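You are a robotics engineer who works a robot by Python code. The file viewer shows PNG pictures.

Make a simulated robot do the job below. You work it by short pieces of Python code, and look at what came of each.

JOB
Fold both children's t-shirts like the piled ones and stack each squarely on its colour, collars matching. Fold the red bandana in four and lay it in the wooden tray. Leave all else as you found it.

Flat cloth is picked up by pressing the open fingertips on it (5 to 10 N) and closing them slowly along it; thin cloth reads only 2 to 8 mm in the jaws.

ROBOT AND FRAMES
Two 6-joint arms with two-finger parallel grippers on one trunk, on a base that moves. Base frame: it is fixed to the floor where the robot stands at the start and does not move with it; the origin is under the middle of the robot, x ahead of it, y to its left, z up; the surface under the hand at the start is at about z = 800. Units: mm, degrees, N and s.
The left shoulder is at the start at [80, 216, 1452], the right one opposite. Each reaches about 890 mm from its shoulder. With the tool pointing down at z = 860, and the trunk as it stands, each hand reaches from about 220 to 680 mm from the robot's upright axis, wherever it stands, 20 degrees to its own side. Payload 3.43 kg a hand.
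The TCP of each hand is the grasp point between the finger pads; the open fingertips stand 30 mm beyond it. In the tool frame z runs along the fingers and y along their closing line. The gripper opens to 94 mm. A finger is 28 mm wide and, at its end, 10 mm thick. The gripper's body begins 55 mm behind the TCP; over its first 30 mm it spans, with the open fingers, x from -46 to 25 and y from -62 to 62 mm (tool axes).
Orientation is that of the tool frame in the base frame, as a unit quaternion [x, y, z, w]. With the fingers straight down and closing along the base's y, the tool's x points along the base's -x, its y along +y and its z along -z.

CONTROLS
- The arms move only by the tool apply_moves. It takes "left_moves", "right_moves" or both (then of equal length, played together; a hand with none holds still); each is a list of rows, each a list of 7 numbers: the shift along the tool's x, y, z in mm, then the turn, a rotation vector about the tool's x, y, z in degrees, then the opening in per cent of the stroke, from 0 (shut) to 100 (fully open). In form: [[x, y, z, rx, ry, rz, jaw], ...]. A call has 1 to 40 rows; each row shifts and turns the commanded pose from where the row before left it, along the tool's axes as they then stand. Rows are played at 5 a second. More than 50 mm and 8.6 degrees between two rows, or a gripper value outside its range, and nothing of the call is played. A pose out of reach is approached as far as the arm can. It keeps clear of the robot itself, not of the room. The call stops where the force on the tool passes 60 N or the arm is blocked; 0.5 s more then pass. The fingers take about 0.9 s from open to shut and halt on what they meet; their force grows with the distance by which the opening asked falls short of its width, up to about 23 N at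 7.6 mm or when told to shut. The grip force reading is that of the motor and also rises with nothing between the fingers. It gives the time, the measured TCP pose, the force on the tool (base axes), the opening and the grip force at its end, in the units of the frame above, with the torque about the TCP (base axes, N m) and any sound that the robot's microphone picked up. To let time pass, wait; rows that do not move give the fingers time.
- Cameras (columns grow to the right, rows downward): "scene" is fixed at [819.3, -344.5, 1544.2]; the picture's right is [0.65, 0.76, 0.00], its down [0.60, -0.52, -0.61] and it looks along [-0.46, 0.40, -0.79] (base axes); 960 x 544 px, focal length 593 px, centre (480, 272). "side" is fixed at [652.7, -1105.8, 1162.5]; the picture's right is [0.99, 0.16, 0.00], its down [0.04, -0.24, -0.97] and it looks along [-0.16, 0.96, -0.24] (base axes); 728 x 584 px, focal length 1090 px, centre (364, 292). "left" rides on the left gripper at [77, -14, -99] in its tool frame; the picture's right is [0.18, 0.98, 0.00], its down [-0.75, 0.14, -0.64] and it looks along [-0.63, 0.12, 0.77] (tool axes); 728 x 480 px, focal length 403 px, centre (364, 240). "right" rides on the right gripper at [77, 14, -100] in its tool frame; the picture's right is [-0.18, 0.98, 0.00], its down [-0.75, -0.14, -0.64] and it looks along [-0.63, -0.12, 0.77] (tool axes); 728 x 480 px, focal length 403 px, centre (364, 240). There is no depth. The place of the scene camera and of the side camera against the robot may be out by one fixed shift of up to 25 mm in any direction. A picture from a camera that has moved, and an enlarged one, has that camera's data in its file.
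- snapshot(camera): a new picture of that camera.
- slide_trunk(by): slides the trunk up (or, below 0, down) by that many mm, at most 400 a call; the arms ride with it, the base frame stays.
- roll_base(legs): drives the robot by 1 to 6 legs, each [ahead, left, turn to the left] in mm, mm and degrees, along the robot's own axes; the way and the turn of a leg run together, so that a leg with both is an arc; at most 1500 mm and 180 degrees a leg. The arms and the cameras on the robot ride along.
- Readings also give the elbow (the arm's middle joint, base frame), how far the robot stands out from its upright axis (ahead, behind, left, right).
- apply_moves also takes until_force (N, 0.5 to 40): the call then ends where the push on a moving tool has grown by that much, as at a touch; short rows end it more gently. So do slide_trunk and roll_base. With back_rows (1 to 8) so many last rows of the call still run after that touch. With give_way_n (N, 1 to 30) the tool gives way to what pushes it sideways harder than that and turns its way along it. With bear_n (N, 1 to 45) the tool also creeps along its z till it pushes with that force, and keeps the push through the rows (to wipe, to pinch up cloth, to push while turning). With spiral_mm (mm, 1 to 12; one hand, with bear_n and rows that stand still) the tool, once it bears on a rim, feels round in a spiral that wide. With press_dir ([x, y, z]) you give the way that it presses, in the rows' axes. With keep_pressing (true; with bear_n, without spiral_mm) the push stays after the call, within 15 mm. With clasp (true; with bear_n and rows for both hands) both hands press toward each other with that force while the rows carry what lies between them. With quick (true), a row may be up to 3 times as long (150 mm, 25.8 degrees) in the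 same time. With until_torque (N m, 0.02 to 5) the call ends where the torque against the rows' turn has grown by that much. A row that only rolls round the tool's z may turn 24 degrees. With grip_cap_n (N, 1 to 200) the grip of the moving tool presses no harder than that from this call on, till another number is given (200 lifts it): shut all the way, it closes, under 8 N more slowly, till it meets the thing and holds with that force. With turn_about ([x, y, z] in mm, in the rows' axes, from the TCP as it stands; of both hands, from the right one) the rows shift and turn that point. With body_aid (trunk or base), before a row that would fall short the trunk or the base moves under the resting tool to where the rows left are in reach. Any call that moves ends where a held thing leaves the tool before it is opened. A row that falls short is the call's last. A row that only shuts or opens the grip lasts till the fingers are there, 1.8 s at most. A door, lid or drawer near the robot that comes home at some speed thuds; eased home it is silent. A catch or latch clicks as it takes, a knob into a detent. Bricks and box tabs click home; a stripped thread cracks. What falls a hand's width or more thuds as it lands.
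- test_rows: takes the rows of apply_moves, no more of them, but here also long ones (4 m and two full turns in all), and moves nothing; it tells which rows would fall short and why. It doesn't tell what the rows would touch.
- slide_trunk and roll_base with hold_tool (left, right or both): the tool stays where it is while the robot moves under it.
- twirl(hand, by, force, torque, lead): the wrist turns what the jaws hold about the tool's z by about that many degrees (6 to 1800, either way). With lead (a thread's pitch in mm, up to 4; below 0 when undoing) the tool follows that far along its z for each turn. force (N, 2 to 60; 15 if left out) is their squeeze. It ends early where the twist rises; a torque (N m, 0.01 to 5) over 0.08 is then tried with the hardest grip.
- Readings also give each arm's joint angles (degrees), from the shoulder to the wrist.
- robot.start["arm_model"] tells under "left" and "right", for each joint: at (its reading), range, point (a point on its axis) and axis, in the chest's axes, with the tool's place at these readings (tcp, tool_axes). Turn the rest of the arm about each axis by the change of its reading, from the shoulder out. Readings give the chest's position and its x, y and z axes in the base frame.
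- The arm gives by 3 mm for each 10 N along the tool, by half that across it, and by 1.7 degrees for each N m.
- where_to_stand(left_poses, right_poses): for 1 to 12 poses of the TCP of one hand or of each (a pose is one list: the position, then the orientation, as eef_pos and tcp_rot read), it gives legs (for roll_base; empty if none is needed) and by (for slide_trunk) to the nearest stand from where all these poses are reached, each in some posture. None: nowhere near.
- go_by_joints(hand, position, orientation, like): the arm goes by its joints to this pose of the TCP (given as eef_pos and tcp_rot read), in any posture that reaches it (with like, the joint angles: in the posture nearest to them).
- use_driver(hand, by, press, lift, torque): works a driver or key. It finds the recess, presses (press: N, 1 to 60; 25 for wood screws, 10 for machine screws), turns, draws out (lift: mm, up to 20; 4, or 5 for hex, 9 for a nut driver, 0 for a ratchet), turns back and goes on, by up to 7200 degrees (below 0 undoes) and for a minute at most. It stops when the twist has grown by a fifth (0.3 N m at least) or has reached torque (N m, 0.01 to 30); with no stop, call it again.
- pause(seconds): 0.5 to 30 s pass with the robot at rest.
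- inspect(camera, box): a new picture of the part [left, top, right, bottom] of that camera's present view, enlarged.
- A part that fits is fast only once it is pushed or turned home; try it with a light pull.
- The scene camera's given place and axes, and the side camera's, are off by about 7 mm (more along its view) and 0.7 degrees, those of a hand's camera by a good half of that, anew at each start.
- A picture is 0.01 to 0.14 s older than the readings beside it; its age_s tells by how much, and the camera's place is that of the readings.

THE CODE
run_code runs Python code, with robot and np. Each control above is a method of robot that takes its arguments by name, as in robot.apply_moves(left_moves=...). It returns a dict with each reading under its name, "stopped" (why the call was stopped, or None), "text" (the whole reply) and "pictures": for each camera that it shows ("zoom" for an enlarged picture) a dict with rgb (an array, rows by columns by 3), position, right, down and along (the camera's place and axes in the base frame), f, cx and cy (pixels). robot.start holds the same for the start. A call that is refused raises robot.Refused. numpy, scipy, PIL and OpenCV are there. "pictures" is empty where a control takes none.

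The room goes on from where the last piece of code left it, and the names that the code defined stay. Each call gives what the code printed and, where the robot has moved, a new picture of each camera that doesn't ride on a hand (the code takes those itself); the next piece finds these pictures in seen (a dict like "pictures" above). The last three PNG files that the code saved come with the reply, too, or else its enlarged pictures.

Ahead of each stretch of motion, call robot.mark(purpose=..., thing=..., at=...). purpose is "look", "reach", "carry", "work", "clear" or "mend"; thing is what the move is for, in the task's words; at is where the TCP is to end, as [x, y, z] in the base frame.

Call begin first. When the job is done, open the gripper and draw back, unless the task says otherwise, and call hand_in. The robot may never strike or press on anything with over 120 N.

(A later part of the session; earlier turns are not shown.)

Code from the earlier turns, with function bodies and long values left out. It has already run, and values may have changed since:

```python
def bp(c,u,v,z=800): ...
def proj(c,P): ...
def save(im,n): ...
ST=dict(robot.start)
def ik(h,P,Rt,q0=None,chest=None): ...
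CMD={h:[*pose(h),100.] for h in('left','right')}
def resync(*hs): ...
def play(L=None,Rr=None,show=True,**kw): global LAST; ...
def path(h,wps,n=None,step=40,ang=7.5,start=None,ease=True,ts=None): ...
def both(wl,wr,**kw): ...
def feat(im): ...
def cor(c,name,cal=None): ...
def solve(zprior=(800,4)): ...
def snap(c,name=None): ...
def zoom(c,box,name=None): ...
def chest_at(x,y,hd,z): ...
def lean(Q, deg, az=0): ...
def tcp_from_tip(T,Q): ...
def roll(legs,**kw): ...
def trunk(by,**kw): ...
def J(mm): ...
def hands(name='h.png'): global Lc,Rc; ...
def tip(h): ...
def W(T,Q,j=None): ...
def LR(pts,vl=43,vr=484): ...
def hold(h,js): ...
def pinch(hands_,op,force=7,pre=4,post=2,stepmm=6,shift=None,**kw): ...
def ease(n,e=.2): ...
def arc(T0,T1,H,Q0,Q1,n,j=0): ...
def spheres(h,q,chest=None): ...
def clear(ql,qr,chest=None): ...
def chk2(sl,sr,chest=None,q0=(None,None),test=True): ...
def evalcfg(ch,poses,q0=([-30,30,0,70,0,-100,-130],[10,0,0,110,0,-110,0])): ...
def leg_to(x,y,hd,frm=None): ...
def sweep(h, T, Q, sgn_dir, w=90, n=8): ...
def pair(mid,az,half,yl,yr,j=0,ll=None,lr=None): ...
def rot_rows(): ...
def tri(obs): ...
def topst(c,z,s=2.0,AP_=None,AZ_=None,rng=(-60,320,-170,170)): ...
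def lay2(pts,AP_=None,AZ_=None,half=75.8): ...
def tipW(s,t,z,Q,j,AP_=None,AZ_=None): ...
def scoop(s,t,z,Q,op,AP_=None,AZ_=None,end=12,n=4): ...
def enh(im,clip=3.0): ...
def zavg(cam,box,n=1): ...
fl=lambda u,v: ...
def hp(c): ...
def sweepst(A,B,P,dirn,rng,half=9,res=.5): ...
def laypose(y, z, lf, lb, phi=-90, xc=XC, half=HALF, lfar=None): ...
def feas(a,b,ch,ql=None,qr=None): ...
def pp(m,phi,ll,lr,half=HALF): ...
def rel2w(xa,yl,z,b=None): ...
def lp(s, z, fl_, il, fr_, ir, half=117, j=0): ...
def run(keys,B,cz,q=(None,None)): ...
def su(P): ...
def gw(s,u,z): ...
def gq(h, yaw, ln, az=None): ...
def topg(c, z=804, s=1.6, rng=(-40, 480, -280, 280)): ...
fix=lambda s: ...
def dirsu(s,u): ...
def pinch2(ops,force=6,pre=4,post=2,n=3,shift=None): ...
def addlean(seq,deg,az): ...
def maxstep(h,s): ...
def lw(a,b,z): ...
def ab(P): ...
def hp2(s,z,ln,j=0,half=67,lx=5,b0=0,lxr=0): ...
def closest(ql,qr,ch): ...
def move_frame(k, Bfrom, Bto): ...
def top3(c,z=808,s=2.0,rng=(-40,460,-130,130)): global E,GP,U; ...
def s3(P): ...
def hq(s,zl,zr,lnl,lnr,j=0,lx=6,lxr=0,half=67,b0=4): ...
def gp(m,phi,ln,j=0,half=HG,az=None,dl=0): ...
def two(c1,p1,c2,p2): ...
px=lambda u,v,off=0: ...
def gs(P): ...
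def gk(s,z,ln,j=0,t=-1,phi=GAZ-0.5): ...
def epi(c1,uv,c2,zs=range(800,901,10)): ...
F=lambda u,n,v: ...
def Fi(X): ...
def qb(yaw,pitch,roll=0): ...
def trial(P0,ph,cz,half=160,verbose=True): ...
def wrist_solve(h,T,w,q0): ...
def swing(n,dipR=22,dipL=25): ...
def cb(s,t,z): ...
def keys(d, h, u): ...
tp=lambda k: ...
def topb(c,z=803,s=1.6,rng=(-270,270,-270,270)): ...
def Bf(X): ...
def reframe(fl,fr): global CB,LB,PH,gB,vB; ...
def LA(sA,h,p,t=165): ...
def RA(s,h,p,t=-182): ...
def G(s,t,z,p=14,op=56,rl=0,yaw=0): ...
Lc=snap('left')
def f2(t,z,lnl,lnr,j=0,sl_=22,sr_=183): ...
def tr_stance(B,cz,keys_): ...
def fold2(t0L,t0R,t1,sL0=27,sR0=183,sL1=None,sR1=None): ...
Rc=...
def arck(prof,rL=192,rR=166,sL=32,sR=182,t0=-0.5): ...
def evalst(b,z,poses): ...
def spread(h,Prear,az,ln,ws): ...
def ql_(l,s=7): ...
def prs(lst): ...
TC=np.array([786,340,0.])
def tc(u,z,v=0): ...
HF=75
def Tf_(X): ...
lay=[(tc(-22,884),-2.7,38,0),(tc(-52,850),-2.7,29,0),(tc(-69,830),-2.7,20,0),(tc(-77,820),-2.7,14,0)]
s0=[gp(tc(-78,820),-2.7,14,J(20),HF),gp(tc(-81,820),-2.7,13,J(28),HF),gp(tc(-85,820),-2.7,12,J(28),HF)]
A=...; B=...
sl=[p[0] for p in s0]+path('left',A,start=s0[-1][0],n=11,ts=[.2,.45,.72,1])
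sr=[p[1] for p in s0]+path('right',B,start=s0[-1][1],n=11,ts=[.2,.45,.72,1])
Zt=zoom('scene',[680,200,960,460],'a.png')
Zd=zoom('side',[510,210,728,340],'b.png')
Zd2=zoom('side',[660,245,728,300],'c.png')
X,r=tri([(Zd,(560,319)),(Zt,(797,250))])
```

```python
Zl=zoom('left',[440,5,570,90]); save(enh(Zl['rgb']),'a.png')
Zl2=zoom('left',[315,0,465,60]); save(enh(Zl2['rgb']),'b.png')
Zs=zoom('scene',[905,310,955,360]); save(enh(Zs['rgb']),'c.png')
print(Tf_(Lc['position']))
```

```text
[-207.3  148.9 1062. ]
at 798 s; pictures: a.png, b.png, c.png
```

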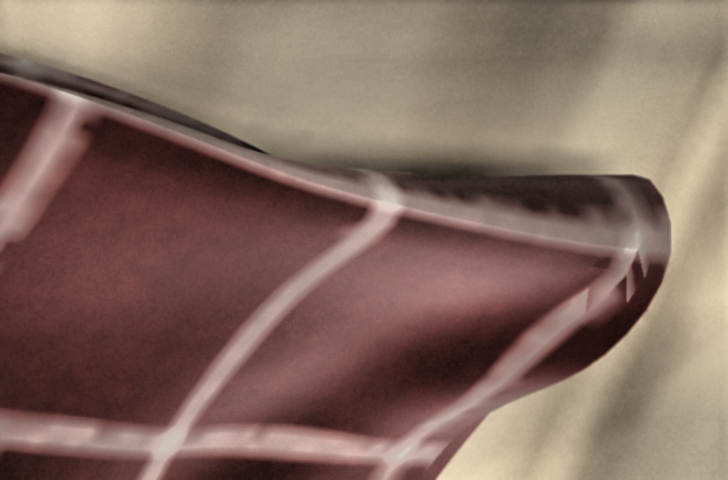

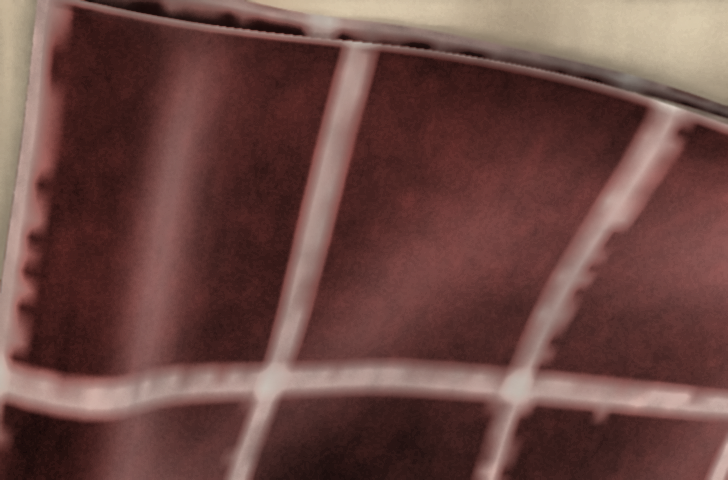

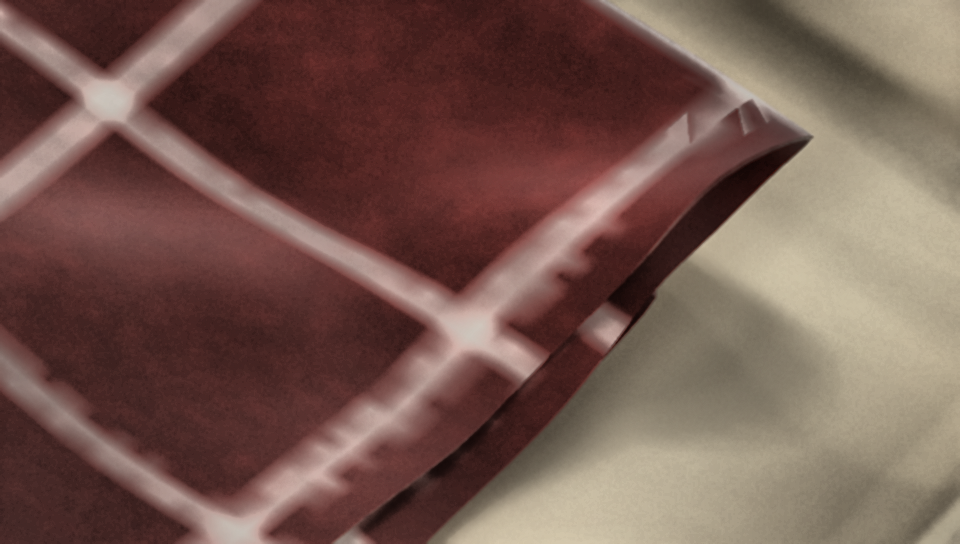

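```python
save(np.hstack([topst(c_,812,2.0,TC,-2.7,(-170,170,-170,170)) for c_ in (Lc,Rc)]),'a.png')
save(topst(Zt,812,2.4,TC,-2.7,(-170,170,-170,170)),'b.png')
b=ST['robot x, y, heading']
for z in (1347,1300,1270,1240):
    ch=chest_at(ST['chest position'][0],ST['chest position'][1],b[2],z)
    for nm,g in (('grip',gp(tc(-67,808),-2.7,2,0,HF)),('far',gp(tc(125,1008),-2.7,56,0,HF)),('up',gp(tc(-30,920),-2.7,25,0,HF))):
        ql,e1=ik('left',g[0][0],g[0][1],None,ch); qr,e2=ik('right',g[1][0],g[1][1],None,ch)
        print(z,nm,round(e1,1),round(e2,1),np.round(ql),np.round(qr))
```

```text
1347 grip 26.7 11.3 [ -9.  58.   0.  12.   0. -64. -99.] [-18.  58.   0.  12.  -1. -67. -55.]
1347 far 5.3 0.0 [  -9.   66.    0.   12.   17.  -24. -110.] [-17.  54.   0.  38. -39. -49. -41.]
1347 up 0.0 0.0 [ -8.  44.   0.  56.   4. -75. -99.] [-21.  41.   0.  61. -15. -83. -53.]
1300 grip 12.5 0.0 [ -9.  62.   0.  12.   0. -70. -99.] [-18.  56.   0.  25.  -1. -79. -55.]
1300 far 0.0 0.0 [  -9.   63.    0.   29.   12.  -37. -104.] [-17.  54.   0.  47. -35. -55. -47.]
1300 up 0.0 0.0 [ -8.  46.   0.  62.   4. -83. -99.] [-21.  43.   0.  67. -15. -89. -55.]
1270 grip 4.8 0.0 [ -9.  65.   0.  12.   0. -74. -99.] [-18.  53.   0.  36.  -1. -88. -55.]
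1270 far 0.0 0.0 [  -9.   62.    0.   35.   10.  -42. -102.] [-17.  55.   0.  50. -33. -59. -50.]
1270 up 0.0 0.0 [ -8.  47.   0.  65.   4. -87. -99.] [-21.  45.   0.  69. -15. -94. -56.]
1240 grip 0.0 0.0 [ -9.  63.   0.  23.   0. -83. -99.] [-18.  52.   0.  43.  -1. -94. -55.]
1240 far 0.0 0.0 [  -9.   63.    0.   39.   10.  -47. -101.] [-17.  56.   0.  53. -32. -63. -53.]
1240 up 0.0 0.0 [ -8.  49.   0.  67.   4. -91. -98.] [-21.  46.   0.  72. -15. -97. -57.]
at 798 s; pictures: a.png, b.png
```

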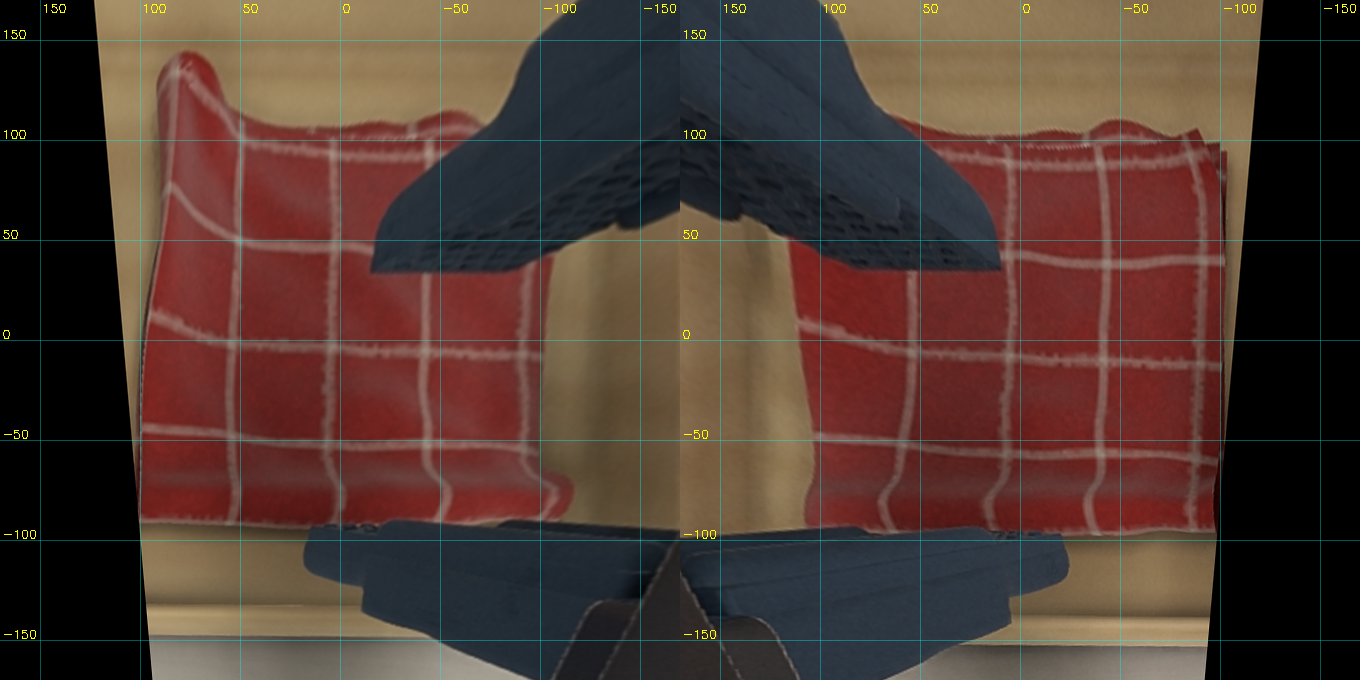

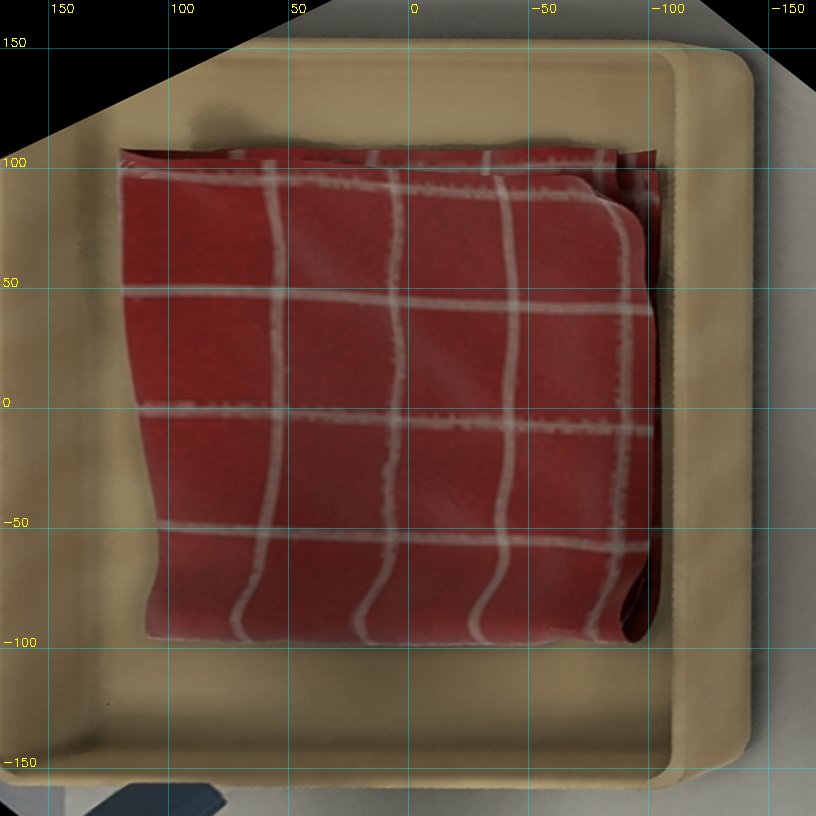

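```python
print(Zs['rgb'].shape,Zd2['rgb'].shape)
X,r=tri([(Zd2,(674,343)),(Zs,(655,295))]); print('step',Tf_(X),r)
X,r=tri([(Zd2,(660,357)),(Zs,(605,328))]); print('stripe2',Tf_(X),r)
X,r=tri([(Zd2,(645,408)),(Zs,(537,370))]); print('stripe top',Tf_(X),r)
for z in (807,812): print(Tf_(bp(Zs,655,295,z)),Tf_(bp(Zd2,674,343,z)))
Za=zoom('side',[708,255,728,285]); save(enh(Za['rgb']),'a.png')
Zb=zoom('scene',[920,325,945,350]); save(enh(Zb['rgb']),'b.png')
Zc=zoom('left',[490,20,580,80]); save(Zc['rgb'],'c.png')
for P in ((105,88,808),(105,95,808),(100,98,808),(80,95,808)): print(P,proj(Zc,tc(P[0],P[2],P[1])).round(),proj(Zb,tc(P[0],P[2],P[1])).round(),proj(Za,tc(P[0],P[2],P[1])).round())
```

```text
(544, 960, 3) (584, 728, 3)
step [108.4  73.8 818.6] [1.1 1.1]
stripe2 [106.3  64.  818.8] [0.5 0.5]
stripe top [104.4  56.5 813.7] [0.3 0.3]
[108.2  86.3 807. ] [115.7 126.4 807. ]
[107.9  81.  812. ] [113.  103.6 812. ]
(105, 88, 808) [326. 142.] [491. 225.] [564. 488.]
(105, 95, 808) [355.  71.] [531. 183.] [556. 470.]
(100, 98, 808) [336.  36.] [492. 127.] [492. 459.]
(80, 95, 808) [190.  55.] [256.  -3.] [256. 455.]
at 798 s; pictures: a.png, b.png, c.png
```

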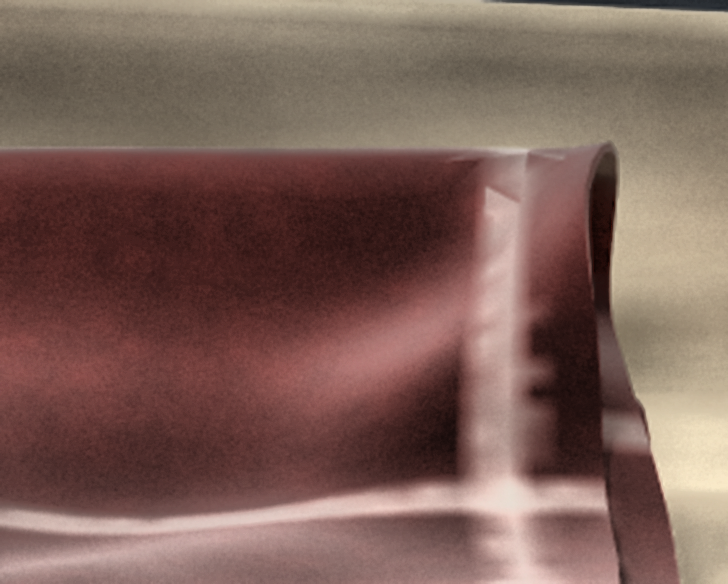

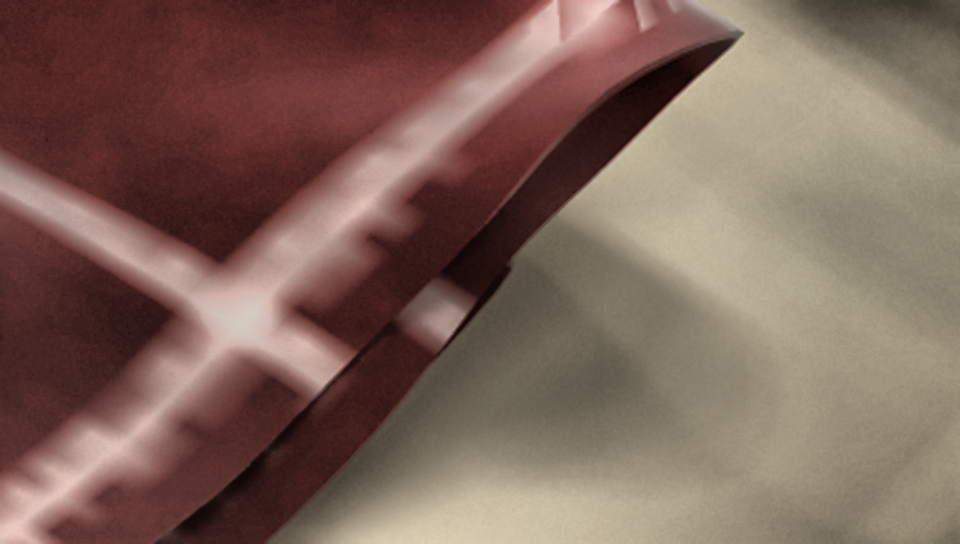

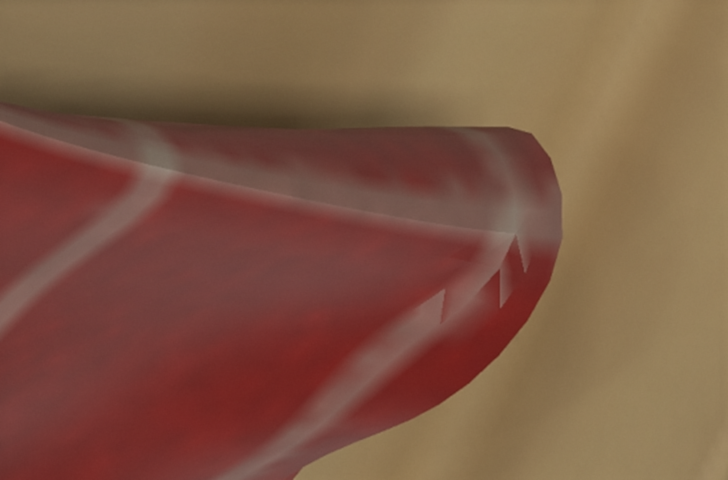

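```python
resync()
B0=tuple(ST['robot x, y, heading']); B2=(B0[0]-2,B0[1]-3,-20.)
ch=chest_at(B2[0],B2[1],B2[2],1347.6)
sL=move_frame(CMD['left'],B0,B2); sR=move_frame(CMD['right'],B0,B2)
print(sL[0],sR[0])
Qlook=lean(gq('left',-2.7,32),10,-92.7); Qpat=gq('left',-2.7,32)
sl=path('left',[W(tc(30,930,60),gq('left',-8,32),0),W(tc(78,872,84),Qlook,0),W(tc(80,840,80),lean(Qpat,4,-92.7),0),W(tc(80,810,80),Qpat,0)],start=sL,step=30)
chk2(sl,[sR]*len(sl),chest=ch)
print({k:v for k,v in ST.items() if 'out' in k})
```

```text
[701.26021202  29.58707199 981.3       ] [610.45817381 -89.28933382 981.7       ]
left n 22 worst 0.0 min [  -5.   19.    0.   43.    6.  -95. -112.] max [  36.   39.    0.  104.   19.  -51. -100.] maxstep 11.1
right n 22 worst 0.0 min [-29.  27.   0.  92. -20. -98. -50.] max [-29.  27.   0.  92. -20. -98. -50.] maxstep 0.0
clearance min 55 at 0 end 292
{'stands out': [700.0, 360.0, 320.0, 350.0], "right joints allow a turn about the tool's z of": [220.0, -120.0], "left joints allow a turn about the tool's z of": [70.0, -270.0]}
at 798 s; pictures: none, as the robot has not moved
```

```python
robot.mark(purpose='work',thing='red bandana',at=list(W(tc(80,810,80),Qpat)[0]))
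res=roll([leg_to(*B2)])
if not res['stopped']:
    sl=path('left',[W(tc(20,935,40),gq('left',-12,31),J(10)),W(tc(78,872,84),Qlook,0)],step=36)
    if chk2(sl,[(CMD['right'][0],CMD['right'][1],CMD['right'][2])]*len(sl)):
        play(sl,None)
Lc=snap('left','h.png'); print(Tf_(Lc['position']),Tf_(tip('left')))
c=proj(Lc,tc(70,815,85)); print(c)
Zl=zoom('left',[c[0]-150,max(0,c[1]-90),c[0]+150,max(0,c[1]-90)+198],'a.png')
```

```text
None [36.6, 120.4, -19.6] [40.4, 118.9, 1347.6]
left n 15 worst 0.0 min [  -4.   20.    0.   51.    6.  -95. -113.] max [  36.   40.    0.  103.   20.  -65. -101.] maxstep 13.0
right n 15 worst 0.0 min [-29.  28.   0.  91. -20. -97. -50.] max [-29.  28.   0.  91. -20. -97. -50.] maxstep 0.0
clearance min 57 at 0 end 309
every row is in reach
t 803.7 stopped: None
  left [853.1 426.8 895.1] z-ax [ 0.52 -0.17 -0.83] y-ax [0.85 0.05 0.52] F [-0.3, -2.0, -0.5] open 0.0 grip 16.6 q [36.1, 40.5, 0.0, 50.9, 20.4, -64.3, -110.6] err [ 0.9  1.4 -2. ]
[-7.000e-01  1.767e+02  9.572e+02] [ 78.9  85.4 870.1]
[279.80856303  89.70578253]
at 804 s; pictures: scene, side, h.png, a.png
```

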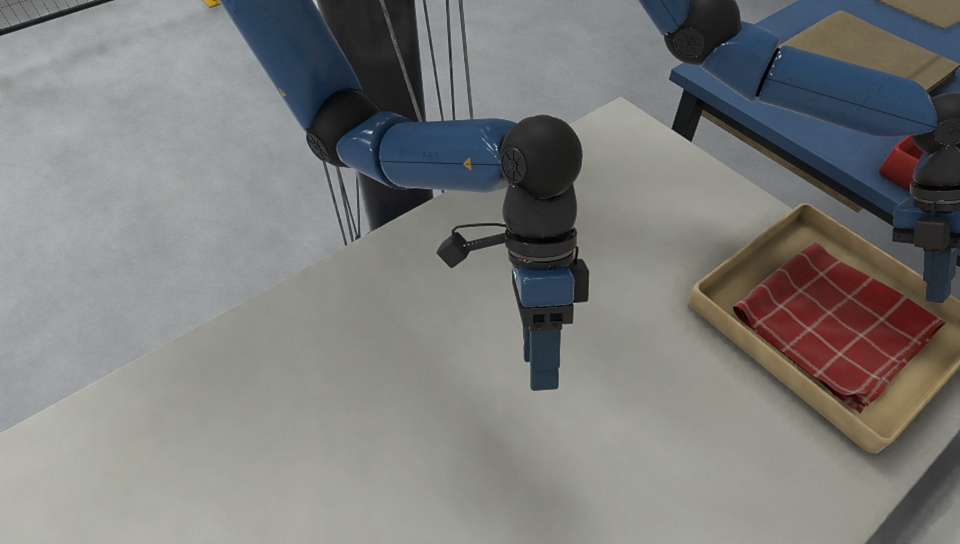

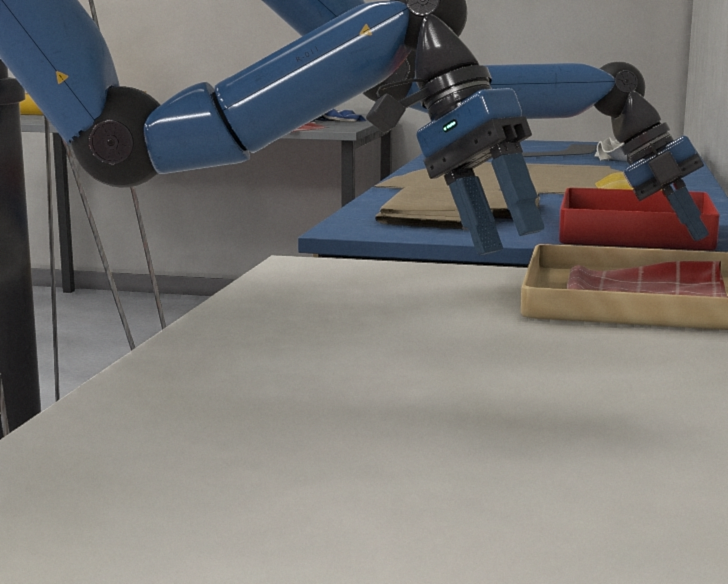

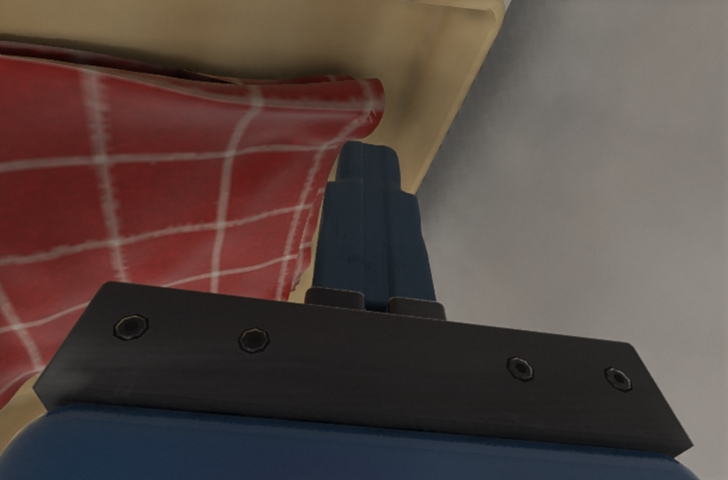

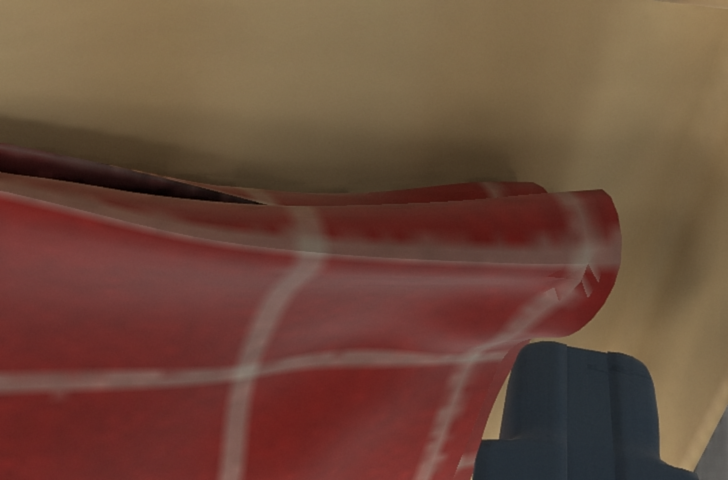

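```python
X,r=tri([(Zl,(543,187)),(Zs,(655,295))]); print('lower corner',Tf_(X),r)
for z in (808,815,822): print(z,Tf_(bp(Zl,535,183,z)),Tf_(bp(Zl,255,190,z)),Tf_(bp(Zl,0,146,z)))
resync()
sl=path('left',[W(tc(80,846,79),lean(Qpat,4,-92.7),0),W(tc(80,818,80),Qpat,0)],step=12)
if chk2(sl,[(CMD['right'][0],CMD['right'][1],CMD['right'][2])]*len(sl)):
    play(sl,None)
    sl=path('left',[W(tc(80,806,80),Qpat,0)],n=6,ease=False)
    res=play(sl,None,until_force=6)
    print(Tf_(tip('left')))
Lc=snap('left','h.png')
Zs3=zoom('scene',[840,250,960,400],'a.png')
Zd3=zoom('side',[600,210,728,310],'b.png')
```

```text
lower corner [108.9  85.7 808.1] [0.8 0.8]
808 [107.7  86.6 808. ] [ 53.1  86.2 808. ] [ 16.5  93.7 808. ]
815 [102.6  90.9 815. ] [ 50.5  90.5 815. ] [ 15.7  97.6 815. ]
822 [ 97.5  95.1 822. ] [ 48.   94.7 822. ] [ 14.9 101.5 822. ]
left n 5 worst 0.0 min [  32.   39.    0.   43.   10.  -63. -110.] max [  35.   40.    0.   50.   19.  -52. -109.] maxstep 3.5
right n 5 worst 0.0 min [-29.  28.   0.  91. -20. -98. -50.] max [-29.  28.   0.  91. -20. -98. -50.] maxstep 0.0
clearance min 293 at 4 end 293
every row is in reach
t 805.1 stopped: None
  left [854.  416.8 844. ] z-ax [ 0.53 -0.03 -0.85] y-ax [ 0.85 -0.04  0.53] F [-0.4, -1.2, 0.9] open 0.0 grip 16.2 q [32.3, 40.0, 0.0, 43.1, 10.5, -52.5, -109.4] err [ 0.2 -0.1  0.6]
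t 806.6 stopped: stopped in row 5 (left hand): the force on the tool changed by as much as was asked; the commanded pose now lies on the row's line, as far along as the tool got
  left [853.9 416.8 840.4] z-ax [ 0.53 -0.03 -0.85] y-ax [ 0.85 -0.03  0.53] F [0.4, -0.8, 3.1] open 0.0 grip 16.0 q [32.3, 40.2, 0.0, 41.8, 10.6, -51.5, -109.5] err [ 0.1 -0.1  9. ]
[ 80.1  79.8 815. ]
at 807 s; pictures: scene, side, h.png, a.png, b.png
```

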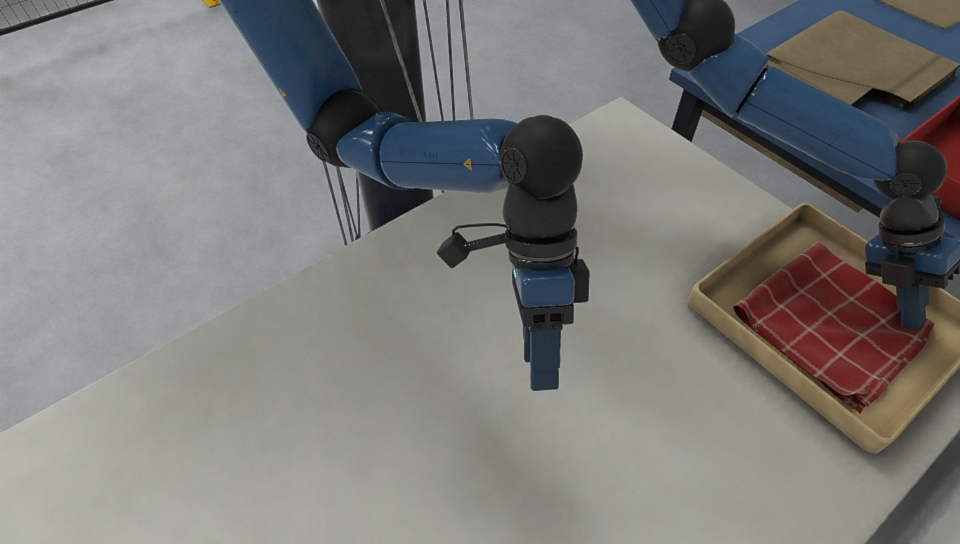

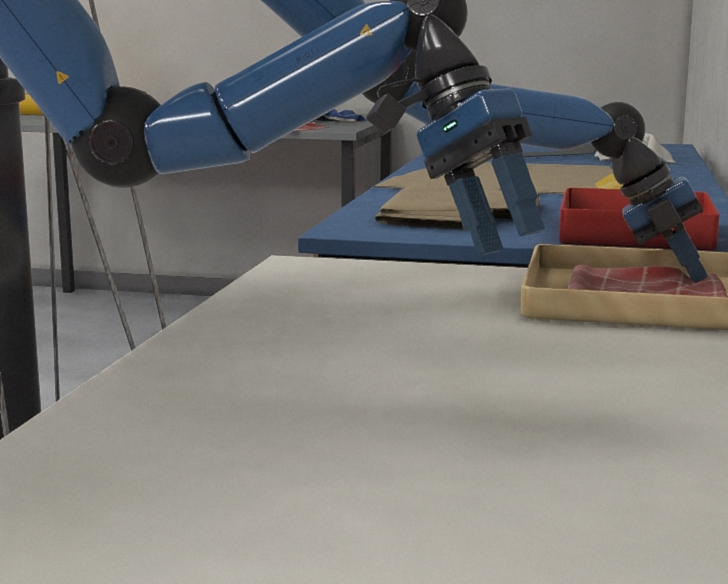

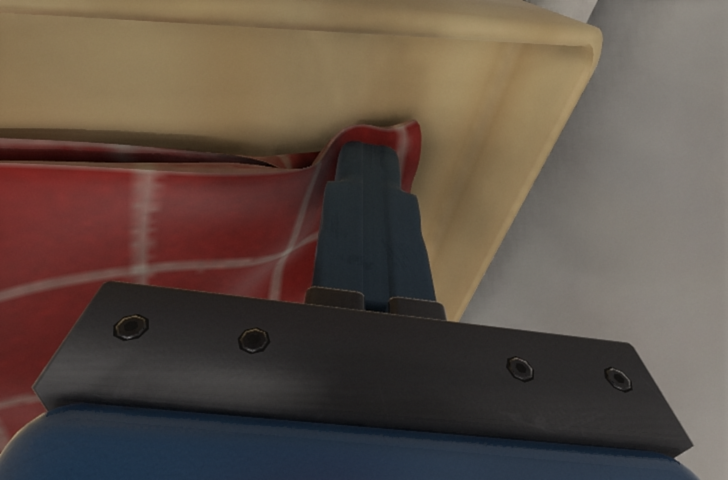

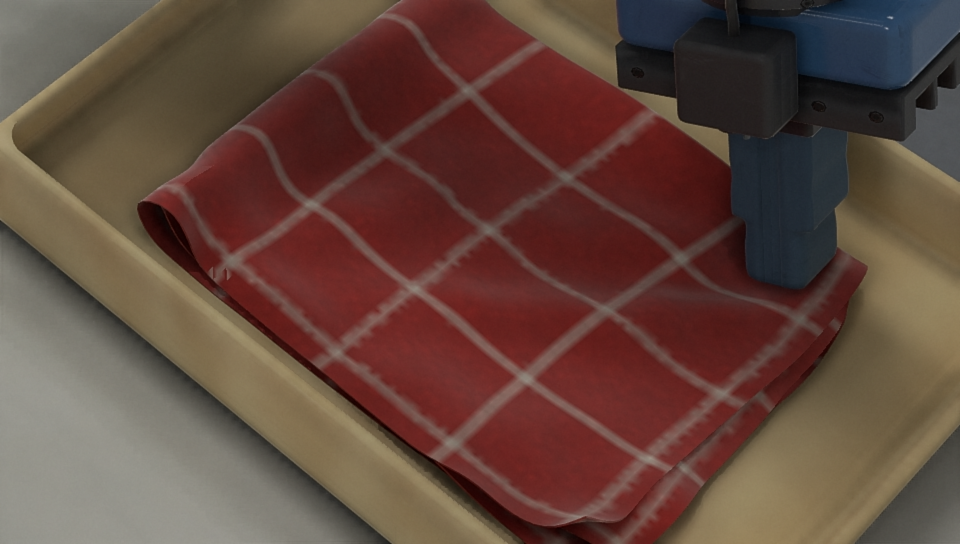

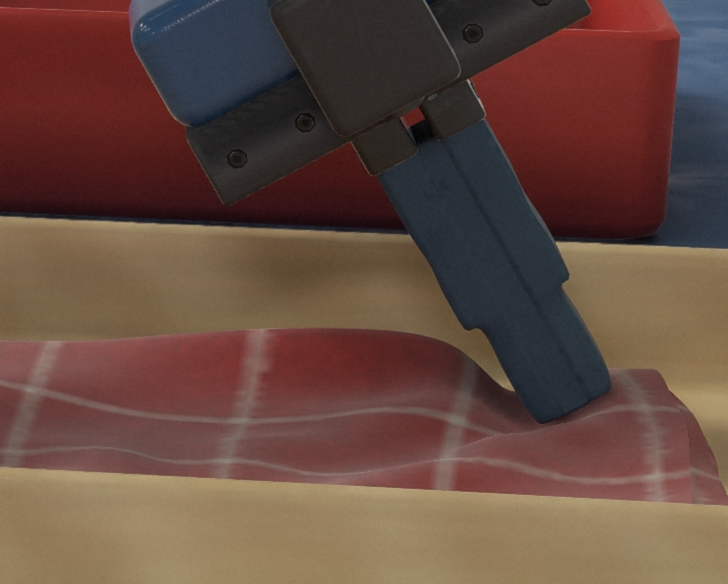

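```python
resync()
sl=path('left',[W(tc(77,850,80),Qpat,0),W(tc(40,905,75),gq('left',-2.7,32),J(30)),W(tc(-110,965,45),gq('left',-2.7,30),J(60))],step=32,ts=[.25,.5,1])
if chk2(sl,[(CMD['right'][0],CMD['right'][1],CMD['right'][2])]*len(sl)):
    robot.mark(purpose='clear',thing='red bandana',at=list(sl[-1][0]))
    play(sl,None)
Lc=snap('left','h.png')
Zt=zoom('scene',[680,200,960,460],'a.png')
Zd=zoom('side',[510,210,728,340],'b.png')
```

```text
left n 11 worst 0.0 min [  32.   12.    0.   43.    8.  -99. -109.] max [  34.   40.    0.  116.   10.  -52. -104.] maxstep 10.5
right n 11 worst 0.0 min [-29.  28.   0.  91. -20. -98. -50.] max [-29.  28.   0.  91. -20. -98. -50.] maxstep 0.0
clearance min 290 at 10 end 290
every row is in reach
t 810.3 stopped: None
  left [662.9 391.4 990.1] z-ax [ 0.49 -0.02 -0.87] y-ax [ 0.87 -0.04  0.49] F [-0.1, -1.1, -1.3] open 60.5 grip 0.1 q [34.4, 12.4, 0.0, 115.7, 8.6, -99.5, -104.1] err [-0.4  0.6 -0.9]
at 810 s; pictures: scene, side, h.png, a.png, b.png
```

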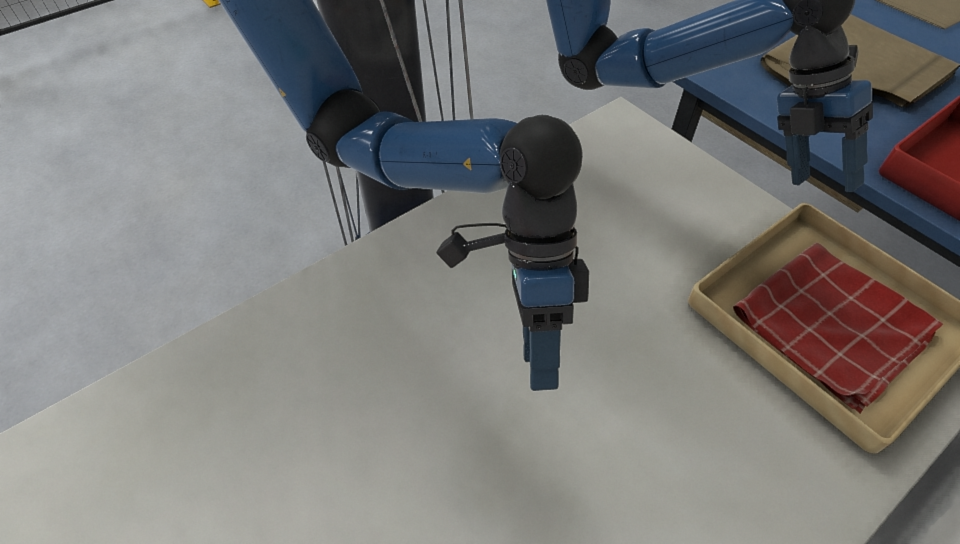

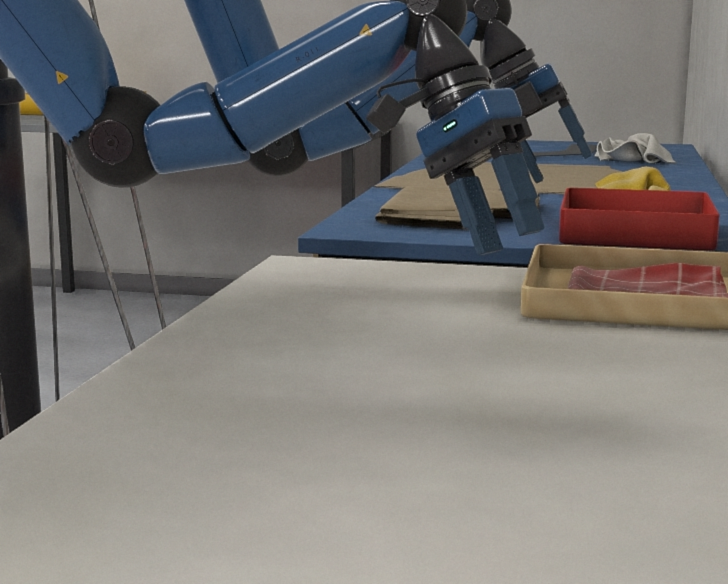

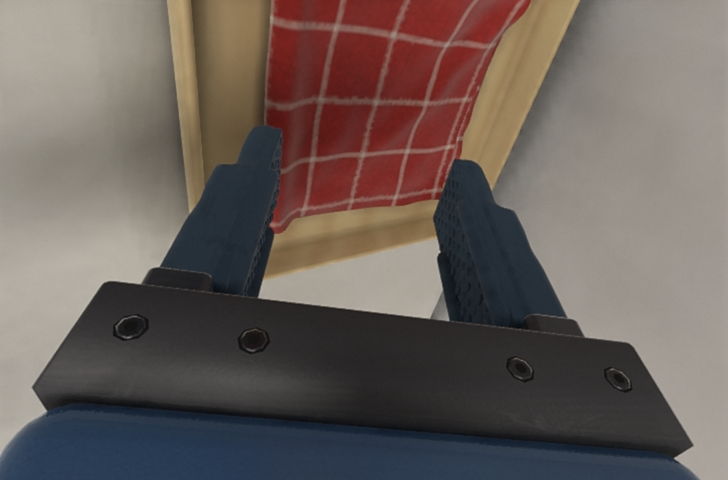

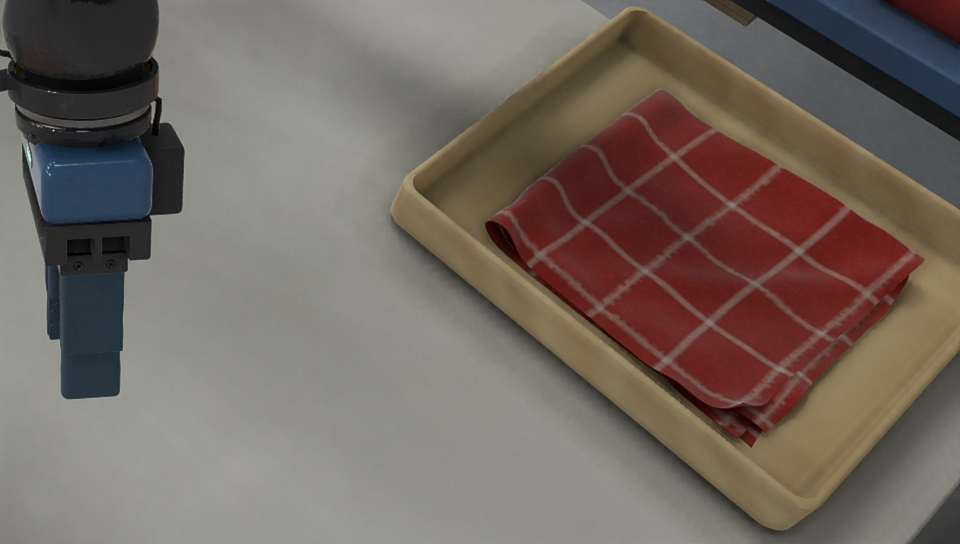

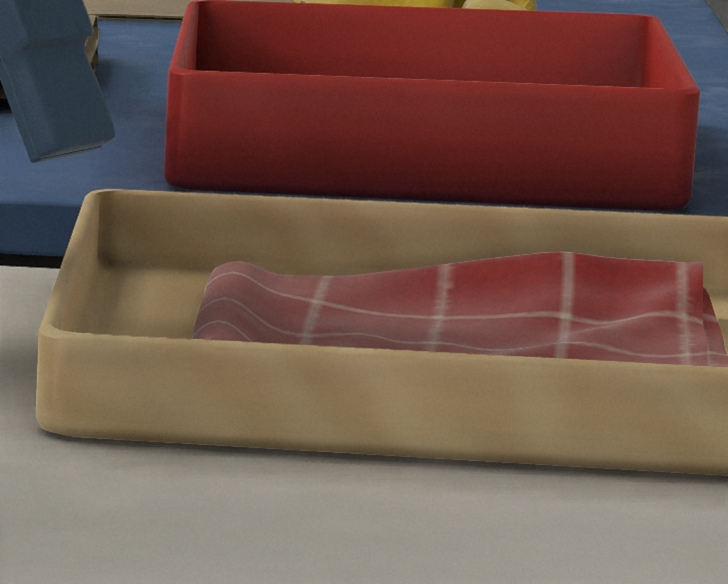

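```python
X,r=tri([(Zd,(703,262)),(Zt,(924,259))]); print('corner',Tf_(X),r)
X,r=tri([(Zd,(567,252)),(Zt,(852,208))]); print('k1',Tf_(X),r)
for nm,p,z in (('near right',(486,226),816),('near left',(660,90),820),('far right',(752,446),807)): print(nm,Tf_(bp(Zt,*p,z)))
Rc=snap('right'); Sc=snap('scene'); Sd=snap('side')
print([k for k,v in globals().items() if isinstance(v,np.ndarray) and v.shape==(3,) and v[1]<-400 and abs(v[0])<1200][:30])
for P in ([500,-700,830],[800,-700,830],[500,-1000,830]):
    print(P,[ (n,proj(c_,P).round(), round(float((np.array(P)-c_['position'])@c_['along']))) for n,c_ in (('L',Lc),('R',Rc),('Sc',Sc),('Sd',Sd))])
print(ST['left_opening'],ST['right_opening'],tip('left'),tip('right'))
save(Rc['rgb'],'a.png')
```

```text
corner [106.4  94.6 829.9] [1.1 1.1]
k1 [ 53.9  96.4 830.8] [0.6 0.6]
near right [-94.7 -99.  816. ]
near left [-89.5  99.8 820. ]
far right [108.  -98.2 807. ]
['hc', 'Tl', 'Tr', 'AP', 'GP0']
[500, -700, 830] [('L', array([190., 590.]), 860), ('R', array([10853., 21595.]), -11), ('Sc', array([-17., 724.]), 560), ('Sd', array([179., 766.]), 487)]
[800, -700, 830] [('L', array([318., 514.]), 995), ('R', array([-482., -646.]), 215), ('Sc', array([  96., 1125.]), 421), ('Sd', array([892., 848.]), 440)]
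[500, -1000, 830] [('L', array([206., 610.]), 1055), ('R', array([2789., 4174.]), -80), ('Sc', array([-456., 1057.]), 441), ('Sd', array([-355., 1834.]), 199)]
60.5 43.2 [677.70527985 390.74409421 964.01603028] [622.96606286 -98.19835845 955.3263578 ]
at 810 s; pictures: a.png
```

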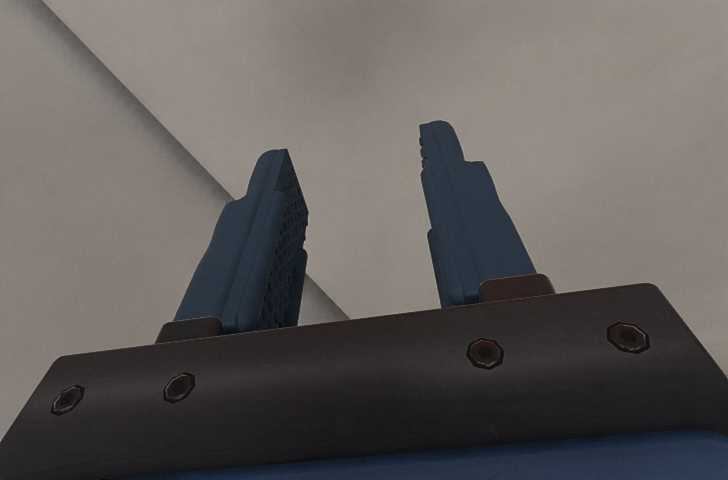

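Request:
hand_in()

```text
Handed in.
```

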